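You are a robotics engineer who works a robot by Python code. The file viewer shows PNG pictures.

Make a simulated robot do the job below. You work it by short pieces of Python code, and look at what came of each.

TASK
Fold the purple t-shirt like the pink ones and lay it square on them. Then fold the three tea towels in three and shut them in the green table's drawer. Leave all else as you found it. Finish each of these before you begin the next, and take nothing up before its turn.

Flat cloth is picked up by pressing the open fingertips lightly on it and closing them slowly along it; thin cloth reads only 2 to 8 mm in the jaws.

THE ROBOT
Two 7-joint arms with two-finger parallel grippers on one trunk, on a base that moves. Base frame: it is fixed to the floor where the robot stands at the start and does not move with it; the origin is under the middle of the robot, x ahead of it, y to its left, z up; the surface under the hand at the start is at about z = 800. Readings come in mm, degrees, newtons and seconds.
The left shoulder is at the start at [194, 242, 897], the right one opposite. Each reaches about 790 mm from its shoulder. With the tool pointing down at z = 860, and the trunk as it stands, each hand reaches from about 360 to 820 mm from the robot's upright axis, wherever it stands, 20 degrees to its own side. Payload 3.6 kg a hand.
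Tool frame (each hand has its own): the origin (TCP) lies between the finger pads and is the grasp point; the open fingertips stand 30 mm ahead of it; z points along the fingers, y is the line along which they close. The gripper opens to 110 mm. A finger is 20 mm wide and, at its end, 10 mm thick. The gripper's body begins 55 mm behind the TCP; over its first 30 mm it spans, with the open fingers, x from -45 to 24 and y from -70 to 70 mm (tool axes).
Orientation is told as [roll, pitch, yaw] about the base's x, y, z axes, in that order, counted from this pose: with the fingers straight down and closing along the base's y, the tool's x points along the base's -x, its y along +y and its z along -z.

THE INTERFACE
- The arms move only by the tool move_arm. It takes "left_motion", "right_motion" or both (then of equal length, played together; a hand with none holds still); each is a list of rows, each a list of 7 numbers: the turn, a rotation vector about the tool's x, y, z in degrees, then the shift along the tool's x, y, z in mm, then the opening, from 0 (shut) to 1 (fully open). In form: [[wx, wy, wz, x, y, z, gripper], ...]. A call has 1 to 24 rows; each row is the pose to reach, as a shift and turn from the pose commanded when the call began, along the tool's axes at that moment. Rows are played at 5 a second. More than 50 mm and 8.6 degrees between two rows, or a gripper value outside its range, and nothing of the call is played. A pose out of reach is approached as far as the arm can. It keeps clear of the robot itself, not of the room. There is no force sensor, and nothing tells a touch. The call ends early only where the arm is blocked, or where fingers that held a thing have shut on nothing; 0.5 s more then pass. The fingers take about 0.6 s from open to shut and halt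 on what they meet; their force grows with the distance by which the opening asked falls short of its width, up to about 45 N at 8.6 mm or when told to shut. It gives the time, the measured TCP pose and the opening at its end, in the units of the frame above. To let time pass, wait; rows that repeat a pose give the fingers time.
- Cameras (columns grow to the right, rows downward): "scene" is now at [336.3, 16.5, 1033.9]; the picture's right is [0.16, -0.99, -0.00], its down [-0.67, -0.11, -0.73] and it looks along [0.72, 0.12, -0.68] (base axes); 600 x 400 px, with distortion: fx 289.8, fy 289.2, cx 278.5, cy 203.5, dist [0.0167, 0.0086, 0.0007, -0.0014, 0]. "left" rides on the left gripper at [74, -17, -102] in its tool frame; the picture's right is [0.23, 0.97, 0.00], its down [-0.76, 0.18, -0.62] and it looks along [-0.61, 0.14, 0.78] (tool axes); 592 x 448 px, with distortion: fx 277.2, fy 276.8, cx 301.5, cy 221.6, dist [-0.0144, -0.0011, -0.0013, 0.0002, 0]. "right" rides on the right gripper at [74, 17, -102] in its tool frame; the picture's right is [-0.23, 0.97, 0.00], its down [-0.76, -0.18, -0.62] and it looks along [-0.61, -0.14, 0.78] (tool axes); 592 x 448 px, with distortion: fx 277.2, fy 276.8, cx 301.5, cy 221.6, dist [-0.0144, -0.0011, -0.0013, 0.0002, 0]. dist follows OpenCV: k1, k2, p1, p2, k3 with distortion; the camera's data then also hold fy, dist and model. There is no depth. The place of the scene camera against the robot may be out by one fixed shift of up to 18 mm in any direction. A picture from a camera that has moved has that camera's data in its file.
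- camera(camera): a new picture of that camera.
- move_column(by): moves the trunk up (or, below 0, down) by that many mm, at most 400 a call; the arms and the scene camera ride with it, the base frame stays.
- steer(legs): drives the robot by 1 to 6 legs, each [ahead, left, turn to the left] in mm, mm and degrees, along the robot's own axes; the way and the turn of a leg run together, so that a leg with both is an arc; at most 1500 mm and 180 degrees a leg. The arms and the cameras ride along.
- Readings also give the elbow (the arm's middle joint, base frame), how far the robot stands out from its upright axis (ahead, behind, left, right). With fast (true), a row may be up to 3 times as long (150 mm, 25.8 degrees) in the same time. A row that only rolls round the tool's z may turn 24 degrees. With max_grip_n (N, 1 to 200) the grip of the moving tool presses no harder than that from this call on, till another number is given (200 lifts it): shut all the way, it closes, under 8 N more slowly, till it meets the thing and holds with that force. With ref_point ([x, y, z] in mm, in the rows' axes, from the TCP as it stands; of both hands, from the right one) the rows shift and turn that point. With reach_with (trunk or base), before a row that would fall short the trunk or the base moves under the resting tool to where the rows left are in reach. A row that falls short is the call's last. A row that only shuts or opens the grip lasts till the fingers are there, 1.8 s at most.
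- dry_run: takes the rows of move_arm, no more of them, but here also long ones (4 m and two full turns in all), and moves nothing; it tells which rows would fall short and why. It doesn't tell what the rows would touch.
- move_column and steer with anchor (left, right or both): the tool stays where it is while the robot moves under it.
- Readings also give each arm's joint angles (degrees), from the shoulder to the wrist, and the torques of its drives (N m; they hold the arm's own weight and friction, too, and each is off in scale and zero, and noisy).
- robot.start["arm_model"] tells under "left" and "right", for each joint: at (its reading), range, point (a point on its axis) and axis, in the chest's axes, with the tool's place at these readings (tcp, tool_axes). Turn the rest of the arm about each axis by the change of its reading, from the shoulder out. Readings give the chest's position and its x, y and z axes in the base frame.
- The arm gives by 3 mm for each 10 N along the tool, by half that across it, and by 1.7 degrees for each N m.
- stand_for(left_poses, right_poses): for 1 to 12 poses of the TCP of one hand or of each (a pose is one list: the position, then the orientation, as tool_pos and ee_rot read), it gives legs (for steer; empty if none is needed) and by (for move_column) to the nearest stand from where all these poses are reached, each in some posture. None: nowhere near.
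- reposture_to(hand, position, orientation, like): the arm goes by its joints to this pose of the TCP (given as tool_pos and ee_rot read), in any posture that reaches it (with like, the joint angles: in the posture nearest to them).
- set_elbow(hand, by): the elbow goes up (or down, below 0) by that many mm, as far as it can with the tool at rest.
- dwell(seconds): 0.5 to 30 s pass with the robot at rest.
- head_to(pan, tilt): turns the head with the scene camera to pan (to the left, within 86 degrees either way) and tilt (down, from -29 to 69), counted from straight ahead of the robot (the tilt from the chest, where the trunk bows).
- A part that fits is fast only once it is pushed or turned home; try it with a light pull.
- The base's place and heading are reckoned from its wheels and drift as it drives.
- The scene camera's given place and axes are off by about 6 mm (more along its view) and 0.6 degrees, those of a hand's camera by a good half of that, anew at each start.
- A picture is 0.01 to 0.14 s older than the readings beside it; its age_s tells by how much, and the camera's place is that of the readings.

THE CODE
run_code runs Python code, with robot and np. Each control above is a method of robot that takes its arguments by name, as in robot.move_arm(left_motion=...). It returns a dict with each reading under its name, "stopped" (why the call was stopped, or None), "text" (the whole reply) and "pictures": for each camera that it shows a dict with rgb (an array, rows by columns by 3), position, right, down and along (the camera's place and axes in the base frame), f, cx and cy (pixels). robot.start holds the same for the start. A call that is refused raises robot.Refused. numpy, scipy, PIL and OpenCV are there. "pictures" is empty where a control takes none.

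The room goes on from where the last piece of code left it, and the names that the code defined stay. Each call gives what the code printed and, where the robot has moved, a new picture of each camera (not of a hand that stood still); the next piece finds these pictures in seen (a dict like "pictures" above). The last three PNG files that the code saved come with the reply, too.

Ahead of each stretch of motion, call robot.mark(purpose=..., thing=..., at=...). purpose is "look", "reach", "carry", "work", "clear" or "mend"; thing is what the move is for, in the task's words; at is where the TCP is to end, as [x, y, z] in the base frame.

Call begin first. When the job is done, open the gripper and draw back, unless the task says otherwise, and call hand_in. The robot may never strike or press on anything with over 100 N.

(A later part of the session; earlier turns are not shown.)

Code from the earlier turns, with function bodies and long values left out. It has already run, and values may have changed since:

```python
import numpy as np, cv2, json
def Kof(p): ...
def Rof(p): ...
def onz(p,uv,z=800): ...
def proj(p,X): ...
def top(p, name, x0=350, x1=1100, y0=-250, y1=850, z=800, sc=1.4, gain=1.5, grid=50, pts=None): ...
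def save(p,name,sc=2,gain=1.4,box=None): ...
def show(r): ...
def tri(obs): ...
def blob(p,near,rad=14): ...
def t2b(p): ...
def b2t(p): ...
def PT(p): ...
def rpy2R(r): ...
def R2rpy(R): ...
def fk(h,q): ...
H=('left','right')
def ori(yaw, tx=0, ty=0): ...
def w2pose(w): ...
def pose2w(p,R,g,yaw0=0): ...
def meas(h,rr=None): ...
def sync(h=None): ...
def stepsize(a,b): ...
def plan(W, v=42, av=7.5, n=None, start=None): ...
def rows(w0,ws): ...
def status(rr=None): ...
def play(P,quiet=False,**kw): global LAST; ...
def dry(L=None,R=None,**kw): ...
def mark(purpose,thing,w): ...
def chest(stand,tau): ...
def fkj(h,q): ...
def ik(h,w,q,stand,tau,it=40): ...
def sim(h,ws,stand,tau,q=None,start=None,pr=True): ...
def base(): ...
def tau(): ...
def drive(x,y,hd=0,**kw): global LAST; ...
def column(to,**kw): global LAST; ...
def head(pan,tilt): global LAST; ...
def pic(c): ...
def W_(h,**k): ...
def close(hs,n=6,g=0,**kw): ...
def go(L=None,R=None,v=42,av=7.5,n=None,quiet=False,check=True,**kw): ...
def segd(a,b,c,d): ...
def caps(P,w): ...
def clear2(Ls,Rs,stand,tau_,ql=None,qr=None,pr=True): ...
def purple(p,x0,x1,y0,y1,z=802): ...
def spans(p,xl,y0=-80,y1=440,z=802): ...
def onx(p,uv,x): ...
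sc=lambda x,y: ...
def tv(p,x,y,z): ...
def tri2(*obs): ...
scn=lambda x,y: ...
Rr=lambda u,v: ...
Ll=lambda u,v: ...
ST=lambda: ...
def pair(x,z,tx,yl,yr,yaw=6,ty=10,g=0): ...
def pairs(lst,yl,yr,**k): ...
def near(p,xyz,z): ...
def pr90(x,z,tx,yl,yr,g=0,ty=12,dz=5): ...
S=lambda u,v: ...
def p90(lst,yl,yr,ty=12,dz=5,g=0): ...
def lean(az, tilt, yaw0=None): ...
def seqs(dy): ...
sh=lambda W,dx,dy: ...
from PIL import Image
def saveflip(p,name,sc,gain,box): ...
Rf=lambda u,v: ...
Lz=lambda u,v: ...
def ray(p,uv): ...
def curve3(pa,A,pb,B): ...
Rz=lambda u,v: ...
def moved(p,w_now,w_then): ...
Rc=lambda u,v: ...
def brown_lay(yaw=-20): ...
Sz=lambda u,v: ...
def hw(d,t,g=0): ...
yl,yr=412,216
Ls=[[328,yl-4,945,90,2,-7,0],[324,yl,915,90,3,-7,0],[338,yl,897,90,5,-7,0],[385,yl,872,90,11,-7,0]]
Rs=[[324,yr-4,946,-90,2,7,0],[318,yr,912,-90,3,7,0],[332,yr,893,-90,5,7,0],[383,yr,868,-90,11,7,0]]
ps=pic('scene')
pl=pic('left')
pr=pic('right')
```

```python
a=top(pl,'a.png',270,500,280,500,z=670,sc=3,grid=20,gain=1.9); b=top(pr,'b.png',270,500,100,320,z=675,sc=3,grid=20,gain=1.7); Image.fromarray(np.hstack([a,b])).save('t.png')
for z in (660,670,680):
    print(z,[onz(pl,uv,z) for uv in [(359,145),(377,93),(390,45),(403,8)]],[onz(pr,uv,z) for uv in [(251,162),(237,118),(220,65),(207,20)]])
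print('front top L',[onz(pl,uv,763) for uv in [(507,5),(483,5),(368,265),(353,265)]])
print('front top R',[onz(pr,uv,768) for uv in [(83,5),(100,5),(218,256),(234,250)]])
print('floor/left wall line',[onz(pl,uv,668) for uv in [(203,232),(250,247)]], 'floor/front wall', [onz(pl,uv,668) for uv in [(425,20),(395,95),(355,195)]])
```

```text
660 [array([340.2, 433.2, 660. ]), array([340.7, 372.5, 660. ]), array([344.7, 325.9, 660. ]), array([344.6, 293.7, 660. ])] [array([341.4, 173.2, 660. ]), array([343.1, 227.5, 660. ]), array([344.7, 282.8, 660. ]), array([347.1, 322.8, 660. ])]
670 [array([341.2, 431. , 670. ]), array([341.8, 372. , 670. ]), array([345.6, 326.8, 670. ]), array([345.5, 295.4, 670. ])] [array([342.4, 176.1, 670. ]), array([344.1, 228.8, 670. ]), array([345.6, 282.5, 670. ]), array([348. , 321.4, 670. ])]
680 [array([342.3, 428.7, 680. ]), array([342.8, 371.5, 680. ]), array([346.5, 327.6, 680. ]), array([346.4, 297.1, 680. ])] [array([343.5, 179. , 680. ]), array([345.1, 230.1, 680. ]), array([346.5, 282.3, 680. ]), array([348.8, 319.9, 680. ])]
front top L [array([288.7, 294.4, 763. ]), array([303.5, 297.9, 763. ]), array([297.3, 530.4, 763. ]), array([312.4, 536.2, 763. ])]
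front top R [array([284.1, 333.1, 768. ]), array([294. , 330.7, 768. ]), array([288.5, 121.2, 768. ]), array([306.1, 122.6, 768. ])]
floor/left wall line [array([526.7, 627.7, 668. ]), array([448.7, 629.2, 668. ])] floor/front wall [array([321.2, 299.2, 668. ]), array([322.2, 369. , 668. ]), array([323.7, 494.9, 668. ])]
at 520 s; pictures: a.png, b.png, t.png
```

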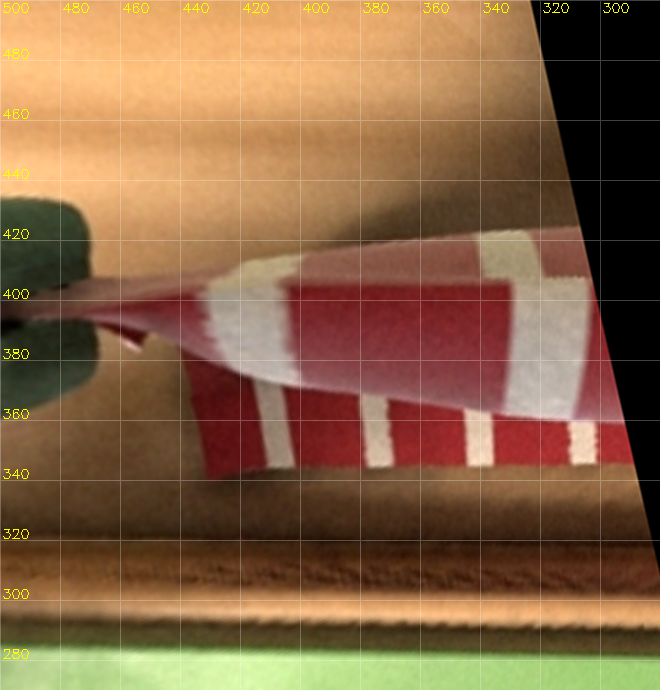

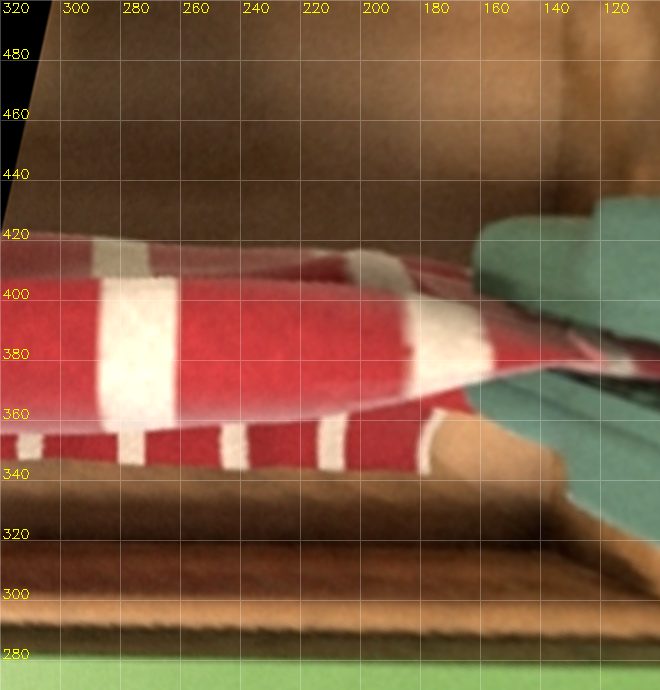

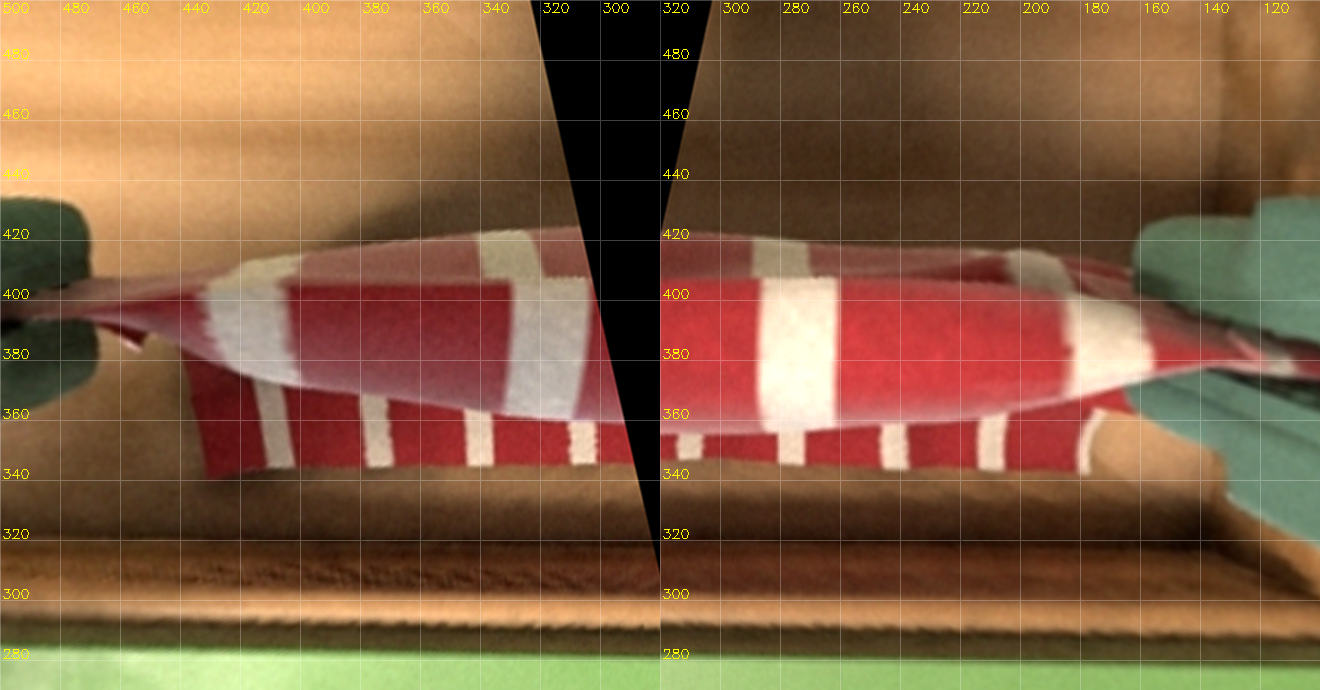

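```python
Ls=[[428,yl,830,90,19,-7,0],[460,yl,786,90,24,-7,0],[452,yl,770,90,22,-7,0],[418,yl,748,90,16,-6,0],[384,yl,720,90,11,-5,0],[368,yl,702,90,8,-5,0]]
Rs=[[428,yr,829,-90,19,7,0],[459,yr,787,-90,24,7,0],[451,yr,772,-90,22,7,0],[417,yr,751,-90,16,6,0],[384,yr,724,-90,11,5,0],[368,yr,706,-90,8,5,0]]
clear2(Ls,Rs,ST(),tau())
go(L=Ls,R=Rs,v=[18,16,10,14,14,12])
ps=pic('scene'); save(ps,'s.png',3,box=(0,130,400,330))
pl=pic('left'); pr=pic('right')
a=top(pl,'a.png',290,520,280,500,z=675,sc=3,grid=20,gain=1.9); b=top(pr,'b.png',290,520,100,320,z=680,sc=3,grid=20,gain=1.7); Image.fromarray(np.hstack([a,b])).save('t.png')
import os; os.remove('a.png'); os.remove('b.png')
```

```text
(np.float64(-143.72768293255544), np.float64(193.207461447116), np.float64(-0.09999999999999964)) 167.0 [(0, 0, 31, 186, 372, 443), (0, 0, 30, 209, 391, 458), (0, 0, 31, 213, 393, 459), (0, 0, 26, 213, 384, 453), (0, 0, 22, 216, 375, 448), (0, 0, 22, 222, 376, 448)]
left cmd [368. 412. 702.  90.   8.  -5.   0.] meas [367.7 412.7 701.8  90.3   8.   -5.1   2.5] q [ 100   53 -106  113 -130   76  -46] tq [12.62, 1.3, 7.21, 0.77]
right cmd [368. 216. 706. -90.   8.   5.   0.] meas [369.3 216.5 705.1 -90.1   8.2   5.2   5.1] q [ 103    9 -109   93 -125   77  -23] tq [16.13, -1.03, 7.07, 1.33]
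base [-143.7  193.2] -0.1 trunk [-167.0, 596.0] t 524.0 stopped None
at 524 s; pictures: scene, right, left, s.png, t.png
```

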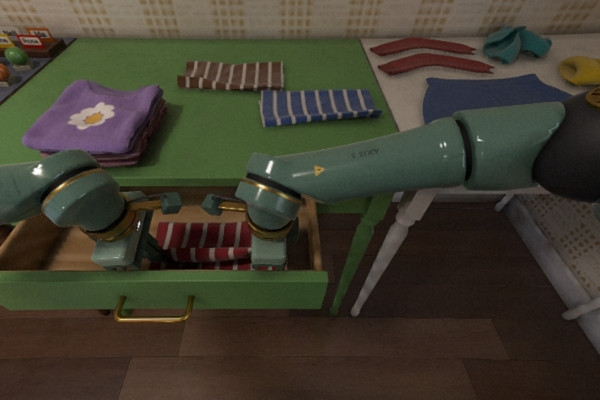

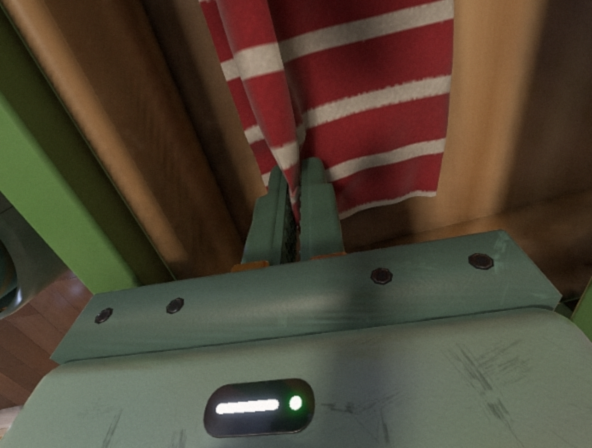

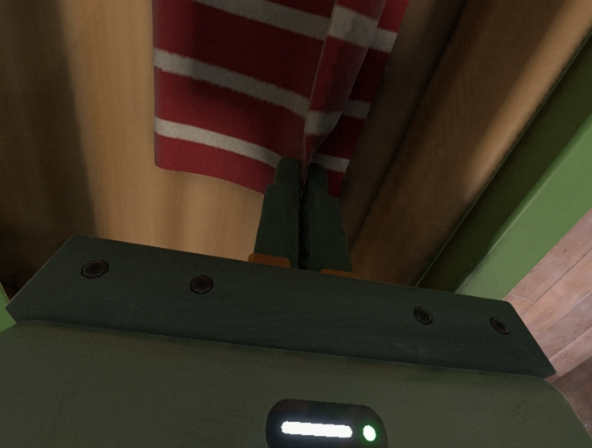

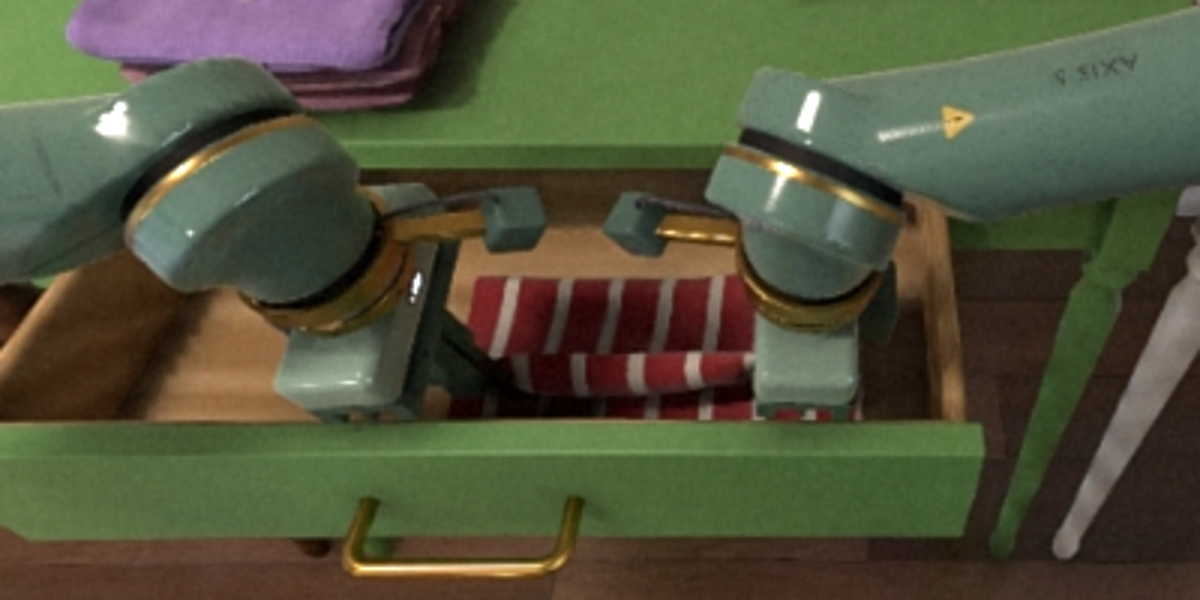

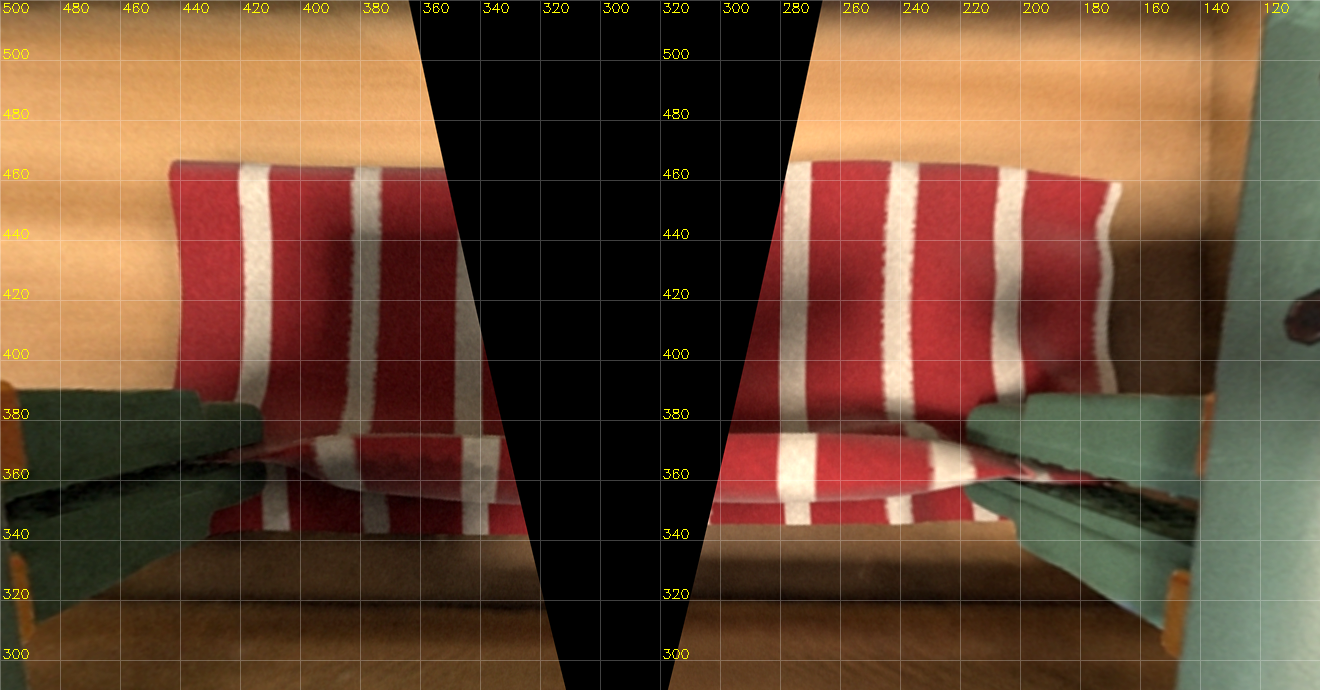

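```python
go(L=[[362,yl,704,90,13,-5,0],[363,yl,705,90,13,-5,13]],R=[[361,yr,709,-90,13,5,0],[362,yr,710,-90,13,5,15]],n=[2,2],quiet=True)
mark('clear','red tea towel',[400,yl-30,850,90,8,-8,36])
go(L=[[362,yl,735,90,10,-5,16],[368,yl-3,785,90,8,-6,24],[400,yl-30,850,90,8,-8,36]],R=[[361,yr,740,-90,10,5,17],[368,yr-3,790,-90,8,6,24],[400,yr-35,855,-90,8,8,36]],v=[15,28,40])
ps=pic('scene'); save(ps,'s.png',3,box=(0,130,400,330))
pl=pic('left'); pr=pic('right')
def duo(pl,pr,x0,x1,yl0,yl1,yr0,yr1,z,sc=3,name='t.png',gain=1.7):
    a=top(pl,name,x0,x1,yl0,yl1,z=z,sc=sc,grid=20,gain=gain*1.1); b=top(pr,name,x0,x1,yr0,yr1,z=z+5,sc=sc,grid=20,gain=gain); Image.fromarray(np.hstack([a,b])).save(name)
duo(pl,pr,300,500,270,480,130,340,678)
```

```text
left cmd [400. 382. 850.  90.   8.  -8.  36.] meas [399.8 382.5 850.   89.9   7.9  -8.1  36.5] q [ 116   49  -98  110 -115   90  -56] tq [13.55, -0.67, 7.7, -0.87]
right cmd [400. 181. 855. -90.   8.   8.  36.] meas [400.7 181.5 853.8 -90.1   7.9   7.8  36.3] q [ 118   18 -100   96 -111   87  -37] tq [16.97, -0.49, 7.04, 0.33]
base [-143.7  193.2] -0.1 trunk [-167.0, 596.0] t 527.5 stopped None
at 528 s; pictures: scene, right, left, s.png, t.png
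```

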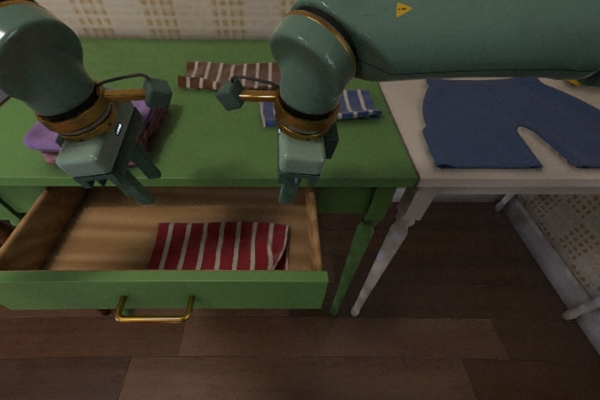

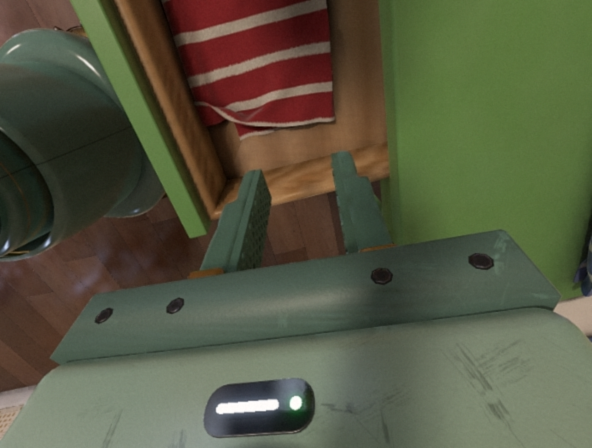

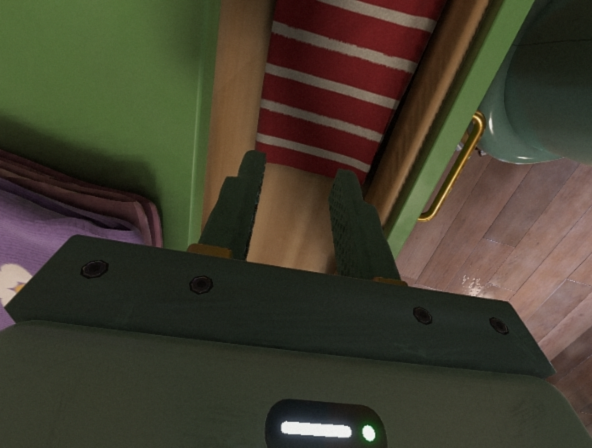

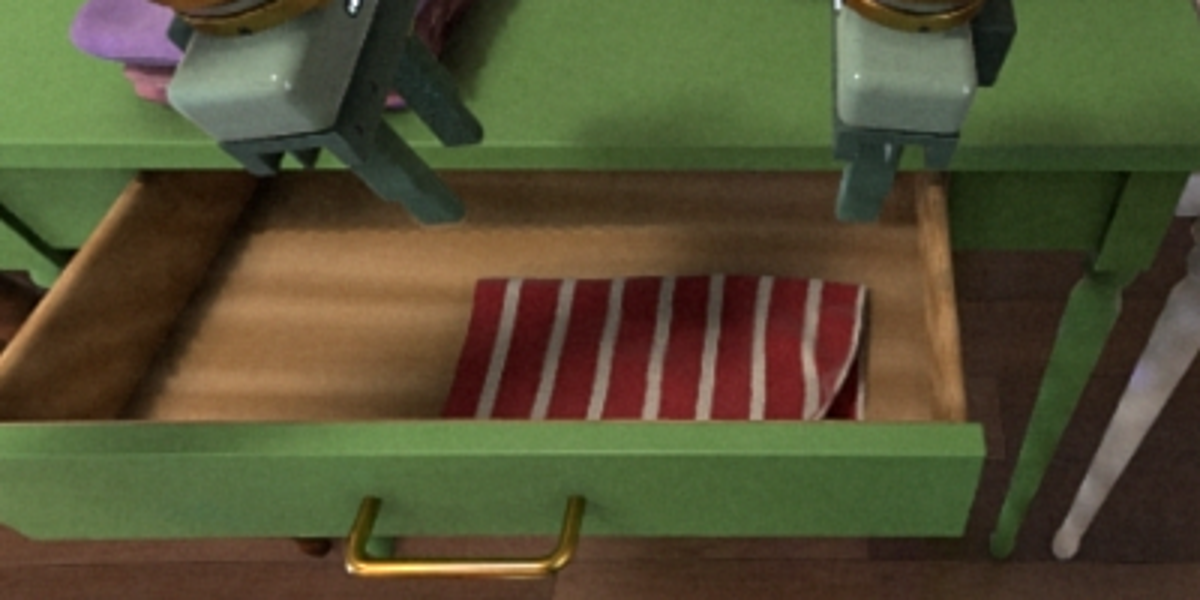

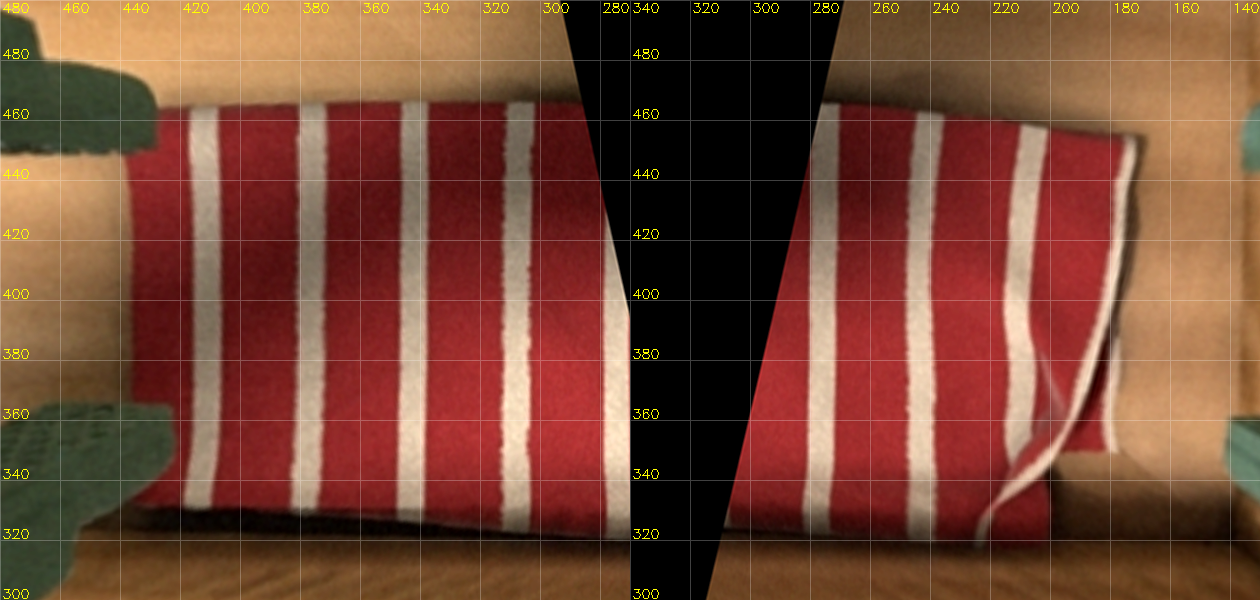

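```python
yl,yr=413,199
Ls=[[560,230,870,90,8,-8,36],[650,197,797,90,9,-7,36],[660,197,930,90,12,-7,0],[620,215,1070,90,12,-7,0],[480,330,1070,90,4,-7,0],[326,yl,955,90,-2,-6,0],[385,yl,900,90,8,-6,0],[460,yl,800,90,24,-6,0],[372,yl,712,90,13,-5,0]]
Rs=[[570,20,875,-90,8,8,36],[682,-17,802,-90,9,7,36],[680,-17,930,-90,12,7,0],[630,1,1060,-90,12,7,0],[480,116,1060,-90,4,7,0],[326,yr,940,-90,-2,6,0],[385,yr,885,-90,8,6,0],[460,yr,795,-90,24,6,0],[372,yr,716,-90,13,5,0]]
for st in [(-70,190,0),(-50,190,0),(-30,190,0),(-60,230,0),(-40,230,0)]:
    clear2(Ls,Rs,st,tau())
```

```text
(-70, 190, 0) 167.0 [(0, 0, 51, 244, 503, 485), (0, 0, 54, 192, 596, 591), (0, 0, 51, 145, 602, 585), (0, 0, 50, 134, 599, 574), (0, 0, 50, 188, 479, 489), (0, 0, 45, 72, 304, 375), (0, 0, 45, 105, 305, 378), (0, 0, 44, 166, 317, 391), (0, 0, 39, 178, 291, 371)]
(-50, 190, 0) 167.0 [(0, 0, 51, 239, 485, 466), (0, 0, 54, 216, 578, 571), (0, 0, 51, 182, 584, 565), (0, 0, 50, 163, 582, 556), (0, 0, 50, 169, 462, 472), (0, 0, 45, 52, 286, 360), (0, 0, 45, 86, 285, 363), (0, 0, 44, 152, 297, 375), (0, 0, 39, 167, 273, 357)]
(-30, 190, 0) 167.0 [(0, 0, 51, 230, 466, 446), (0, 0, 54, 230, 559, 551), (0, 0, 51, 199, 565, 545), (0, 0, 50, 181, 565, 537), (0, 0, 50, 150, 445, 456), (0, 0, 45, 32, 268, 346), (0, 0, 45, 68, 266, 348), (0, 0, 44, 138, 277, 360), (0, 0, 39, 156, 256, 344)]
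(-60, 230, 0) 167.0 [(0, 0, 51, 225, 509, 474), (0, 0, 54, 159, 602, 581), (4, 0, 51, 119, 603, 576), (1, 0, 50, 93, 603, 564), (0, 0, 50, 186, 478, 470), (0, 0, 45, 69, 297, 344), (0, 0, 45, 101, 297, 347), (0, 0, 44, 167, 309, 361), (0, 0, 39, 180, 285, 340)]
(-40, 230, 0) 167.0 [(0, 0, 51, 220, 491, 454), (0, 0, 54, 194, 584, 562), (0, 0, 51, 156, 590, 556), (0, 0, 50, 137, 588, 546), (0, 0, 50, 168, 462, 453), (0, 0, 45, 49, 279, 329), (0, 0, 45, 83, 278, 331), (0, 0, 44, 152, 289, 344), (0, 0, 39, 169, 267, 325)]
at 528 s; pictures: none, as the robot has not moved
```

```python
mark('reach','blue tea towel',[650,197,797,90,9,-7,36])
drive(-52,192)
go(L=[[590,255,865,90,9,-7,36],[642,197,845,90,9,-7,36]],R=[[605,45,870,-90,9,7,36],[673,-15,850,-90,9,7,36]],v=[45,35])
pl=pic('left'); pr=pic('right')
duo(pl,pr,600,820,110,270,-80,80,799,sc=3.5,gain=1.4)
```

```text
left cmd [494.6 381.7 850.   90.    7.9  -8.1  36. ] meas [494.6 381.7 850.   90.    7.9  -8.1  36.5] q [ 116   49  -98  110 -115   90  -56] tq [13.24, -0.39, 7.64, -0.91]
right cmd [495.7 180.6 853.3 -90.1   7.9   7.8  36. ] meas [495.7 180.6 853.3 -90.1   7.9   7.8  36.3] q [ 118   18 -100   96 -111   86  -37] tq [16.57, 0.0, 7.1, 0.35]
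base [-48.7 194. ] -0.5 trunk [-168.0, 595.0] t 529.5 stopped None
left cmd [642. 197. 845.  90.   9.  -7.  36.] meas [640.2 197.  846.5  89.7   9.1  -6.8  36.5] q [ 112    1  -98   47 -110   91  -71] tq [17.36, 1.76, 5.7, -0.96]
right cmd [673. -15. 850. -90.   9.   7.  36.] meas [671.3 -15.3 851.2 -89.7   8.9   6.7  36.3] q [ 115   22 -105   50 -101   89  -90] tq [19.67, -0.25, 5.35, -0.36]
base [-49. 194.] -0.5 trunk [-168.0, 595.0] t 531.7 stopped None
at 532 s; pictures: scene, right, left, t.png
```

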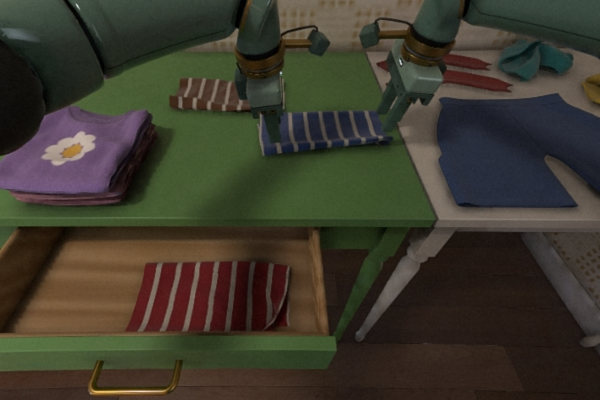

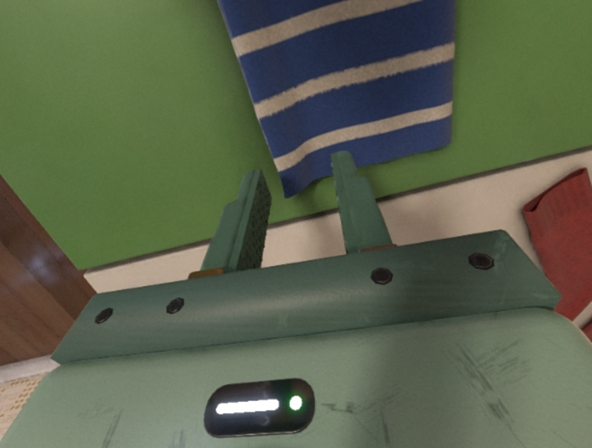

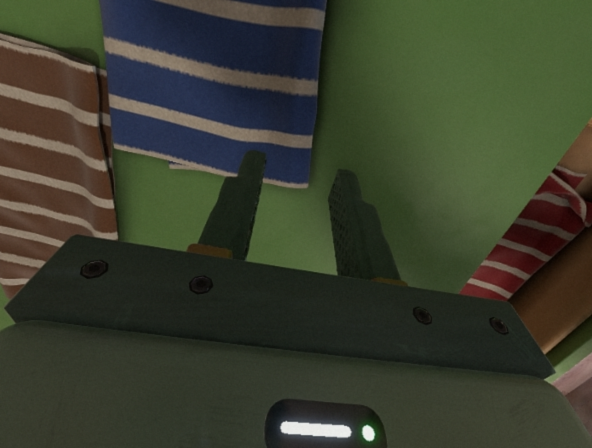

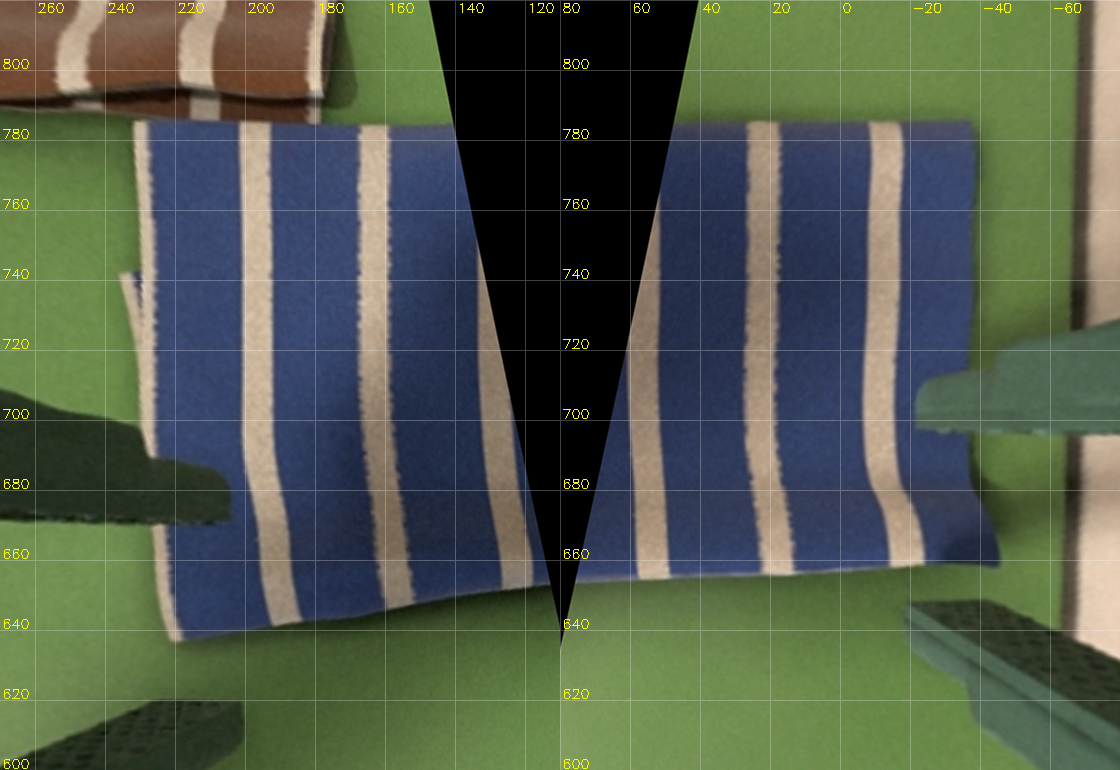

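```python
go(L=[[649,197,815,90,9,-7,33],[651,197,797.5,90,9,-7,33]],R=[[669,-15,822,-90,9,7,33],[670,-15,804.5,-90,9,7,33]],v=[25,9],quiet=True)
close(H,n=5)
pl=pic('left');pr=pic('right')
if min(meas('left')[6],meas('right')[6])>1.5:
    mark('carry','blue tea towel',[330,413,950,90,0,-6,0])
    go(L=[[668,197,860,90,11,-7,0],[672,197,935,90,13,-7,0]],R=[[682,-15,865,-90,11,7,0],[680,-16,935,-90,13,7,0]],v=24)
ps=pic('scene'); save(ps,'s.png',4,box=(200,10,480,190))
```

```text
left cmd [651.  197.  797.5  90.    9.   -7.    0. ] meas [650.3 196.5 798.6  90.3   9.   -7.1   2.3] q [ 106   -2  -98   40 -110   87  -73] tq [17.97, 1.11, 4.7, -0.64]
right cmd [670.  -15.  804.5 -90.    9.    7.    0. ] meas [669.6 -14.9 805.2 -89.7   9.1   6.8   2.5] q [ 110   23 -104   52 -102   84  -87] tq [20.33, -0.58, 5.21, 0.06]
base [-49.  193.9] -0.5 trunk [-168.0, 595.0] t 544.5 stopped None
left cmd [672. 197. 935.  90.  13.  -7.   0.] meas [670.9 196.8 935.5  90.1  12.9  -6.8   2.3] q [ 119   -7  -98   28 -108   98  -85] tq [17.83, 2.12, 3.41, -1.48]
right cmd [680. -16. 935. -90.  13.   7.   0.] meas [679.1 -15.6 935.8 -89.8  12.9   6.9   2.5] q [ 123   22 -104   50 -101   94  -92] tq [19.87, -1.03, 5.22, -0.71]
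base [-49.  193.9] -0.5 trunk [-168.0, 595.0] t 546.4 stopped None
at 547 s; pictures: scene, right, left, s.png
```

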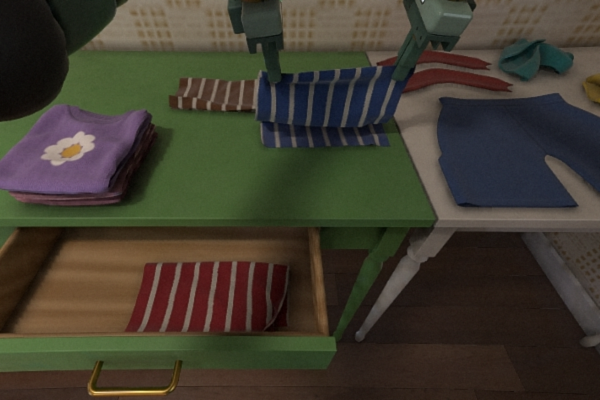

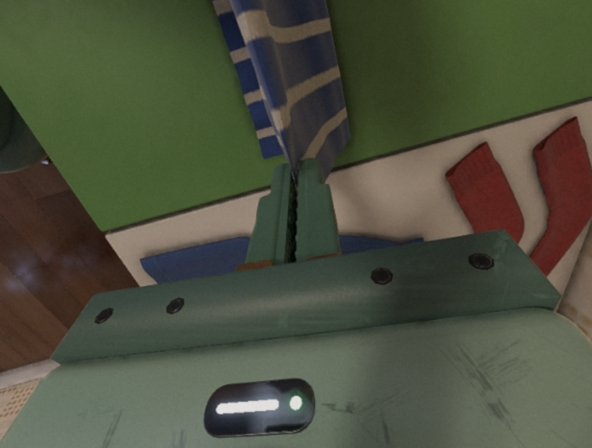

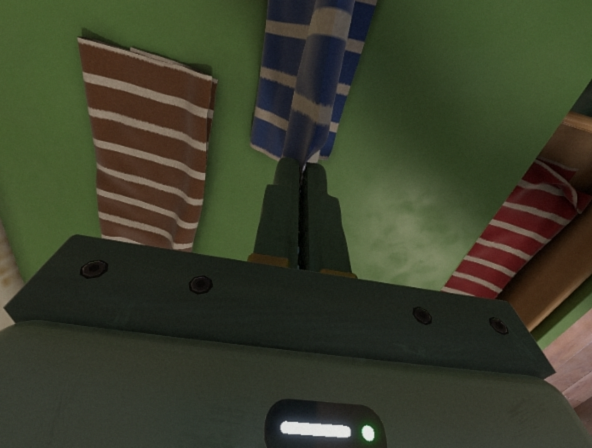

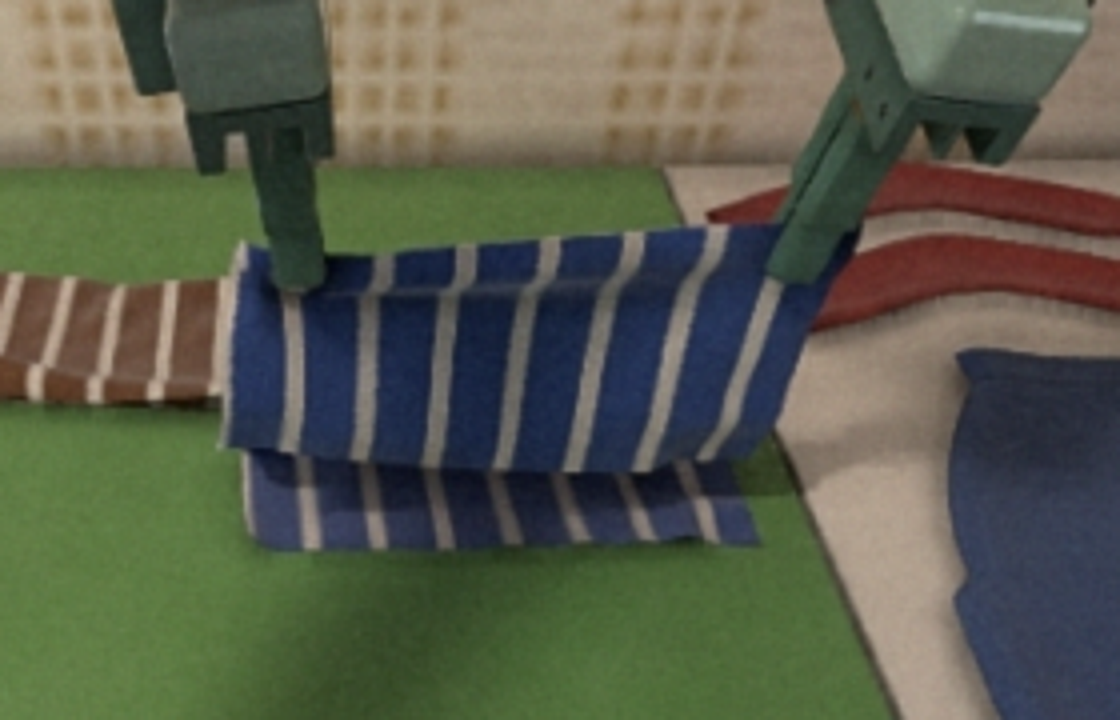

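```python
Ls=[[658,199,1005,90,14,-7,0],[622,206,1066,90,13,-7,0],[480,300,1066,90,5,-7,0],[375,398,1035,90,0,-6,0],[340,yl,975,90,-1,-6,0]]
Rs=[[662,-14,1003,-90,14,7,0],[623,-7,1064,-90,13,7,0],[480,87,1064,-90,5,7,0],[375,185,1033,-90,0,6,0],[340,yr+1,973,-90,-1,6,0]]
go(L=Ls,R=Rs,v=[26,26,32,30,20])
robot.dwell(seconds=0.6)
ps=pic('scene'); save(ps,'s.png',3,box=(0,80,400,400))
pl=pic('left'); pr=pic('right')
duo(pl,pr,270,500,280,500,100,320,678)
```

```text
left cmd [340. 413. 975.  90.  -1.  -6.   0.] meas [338.1 412.2 975.3  90.1  -0.7  -6.2   2.3] q [ 135   62  -89  130 -100  116  -57] tq [9.09, -1.81, 5.37, -3.43]
right cmd [340. 200. 973. -90.  -1.   6.   0.] meas [338.3 200.5 974.  -90.   -0.6   5.9   2.5] q [133  16 -88 112 -94 100 -25] tq [12.47, 1.94, 5.84, -1.09]
base [-48.9 194. ] -0.5 trunk [-168.0, 595.0] t 552.3 stopped None
at 554 s; pictures: scene, right, left, s.png, t.png
```

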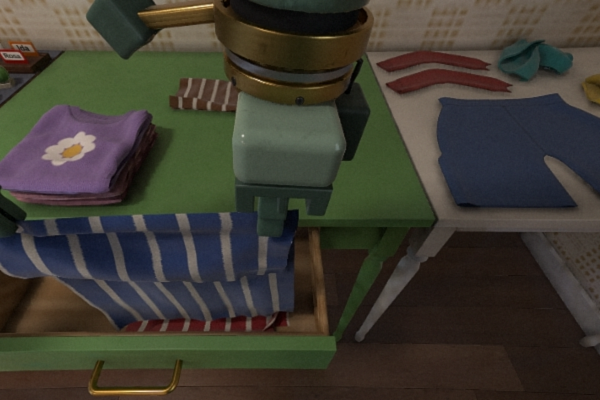

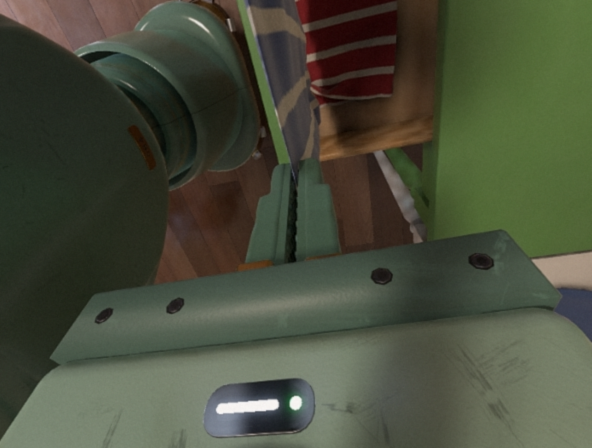

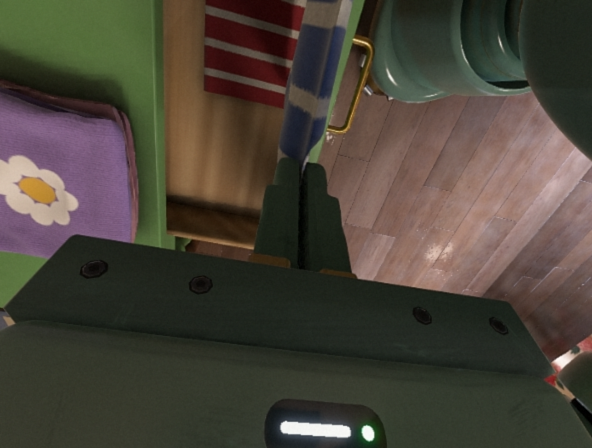

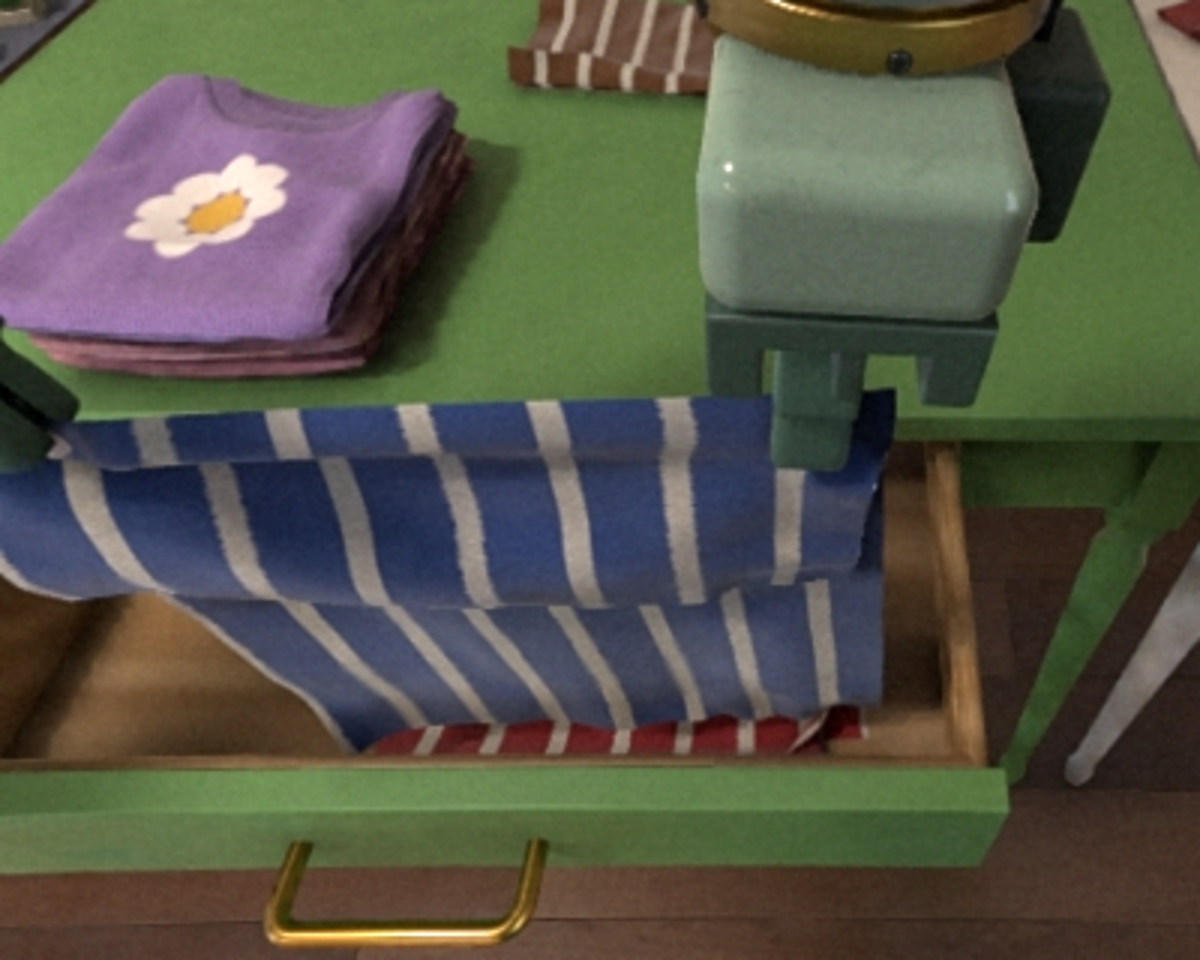

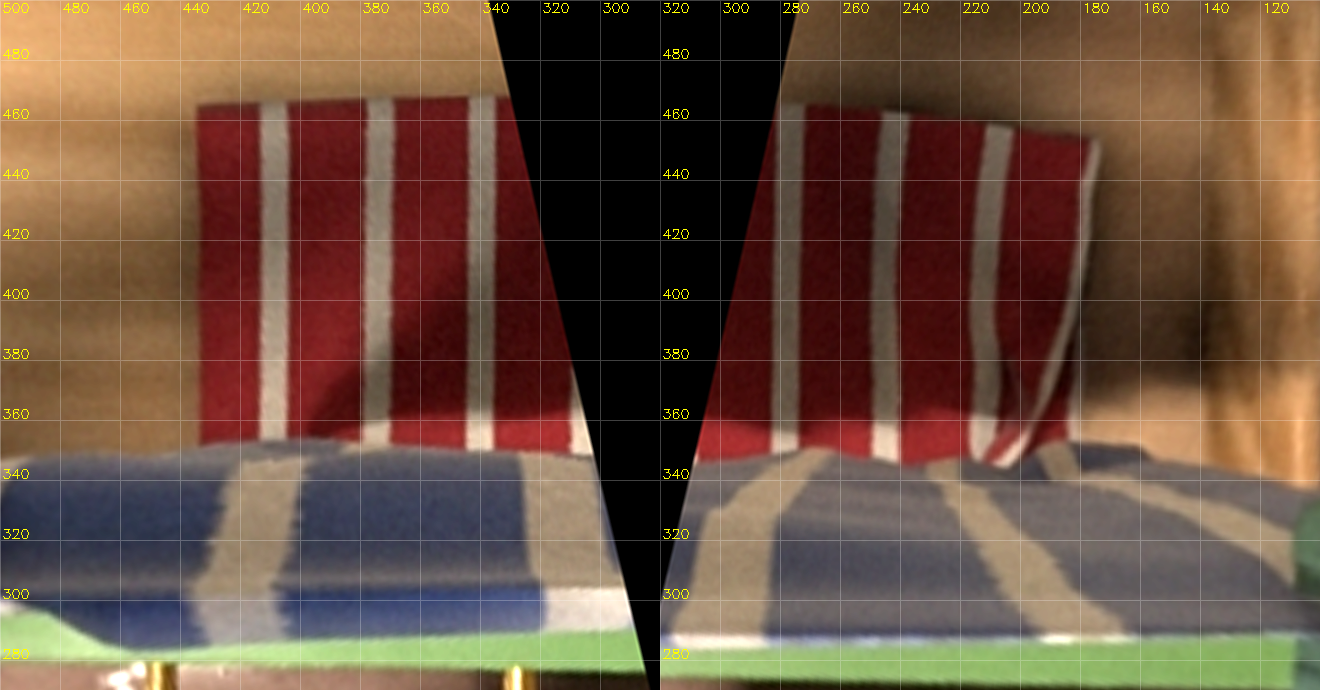

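```python
for n_,uv in [('hem L',(120,330.5)),('hem 2',(138,322.5)),('hem mid',(207,323)),('hem R2',(255,319)),('hem R',(293,314)),('A L',(22,280)),('A mid',(160,282)),('A R',(284,270)),('tipR',(270,237))]:
    print(n_,[onx(ps,uv,x) for x in (300,320,335,350)])
print(ps['position'])
```

```text
hem L [array([300. , 390.4, 793.1]), array([320. , 425. , 726.1]), array([335. , 450.8, 675.9]), array([350. , 476.7, 625.6])]
hem 2 [array([300. , 357.4, 822.4]), array([320. , 386.2, 760.5]), array([335. , 407.8, 714. ]), array([350. , 429.4, 667.5])]
hem mid [array([300. , 276.5, 817.6]), array([320. , 291.3, 754.8]), array([335. , 302.4, 707.7]), array([350. , 313.6, 660.7])]
hem R2 [array([300. , 217.6, 830.5]), array([320. , 222.3, 770. ]), array([335. , 225.8, 724.6]), array([350. , 229.3, 679.2])]
hem R [array([300. , 173.4, 846.6]), array([320. , 170.4, 788.9]), array([335. , 168.2, 745.5]), array([350. , 166. , 702.2])]
A L [array([300. , 413.9, 939.9]), array([320. , 452.4, 898.2]), array([335. , 481.4, 867. ]), array([350. , 510.3, 835.7])]
A mid [array([300. , 297.7, 932.1]), array([320. , 316.2, 889.1]), array([335. , 330. , 856.9]), array([350. , 343.9, 824.6])]
A R [array([300. , 185.2, 954.1]), array([320. , 184.3, 914.8]), array([335. , 183.7, 885.4]), array([350., 183., 856.])]
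tipR [array([ 300. ,  196.1, 1005.3]), array([320. , 197.1, 974.9]), array([335. , 197.8, 952.1]), array([350. , 198.6, 929.3])]
[ 184.1  190.5 1181.3]
at 554 s; pictures: none, as the robot has not moved
```

```python
yl,yr=412,200
mark('work','blue tea towel (fold its bottom third under in the drawer)',[460,yl,803,90,24,-6,0])
Ls=[[334,yl,946,90,0,-6,0],[342,yl,929,90,3,-6,0],[388,yl,898,90,11,-6,0]]
Rs=[[332,yr,945,-90,0,6,0],[340,yr,928,-90,3,6,0],[387,yr,897,-90,11,6,0]]
go(L=Ls,R=Rs,v=[15,12,14])
ps=pic('scene'); save(ps,'s.png',3,box=(0,130,400,400))
pl=pic('left'); pr=pic('right')
duo(pl,pr,270,500,280,500,100,320,680)
```

```text
left cmd [388. 412. 898.  90.  11.  -6.   0.] meas [385.8 411.3 898.1  90.1  11.2  -6.1   2.3] q [ 123   64  -94  136 -117  100  -48] tq [9.52, -0.9, 6.0, -1.74]
right cmd [387. 200. 897. -90.  11.   6.   0.] meas [385.1 200.5 898.3 -90.2  10.9   6.1   2.5] q [ 128   16  -98  118 -110   89  -15] tq [13.25, 1.01, 5.93, -0.78]
base [-49.  193.9] -0.5 trunk [-168.0, 595.0] t 556.2 stopped None
at 557 s; pictures: scene, right, left, s.png, t.png
```

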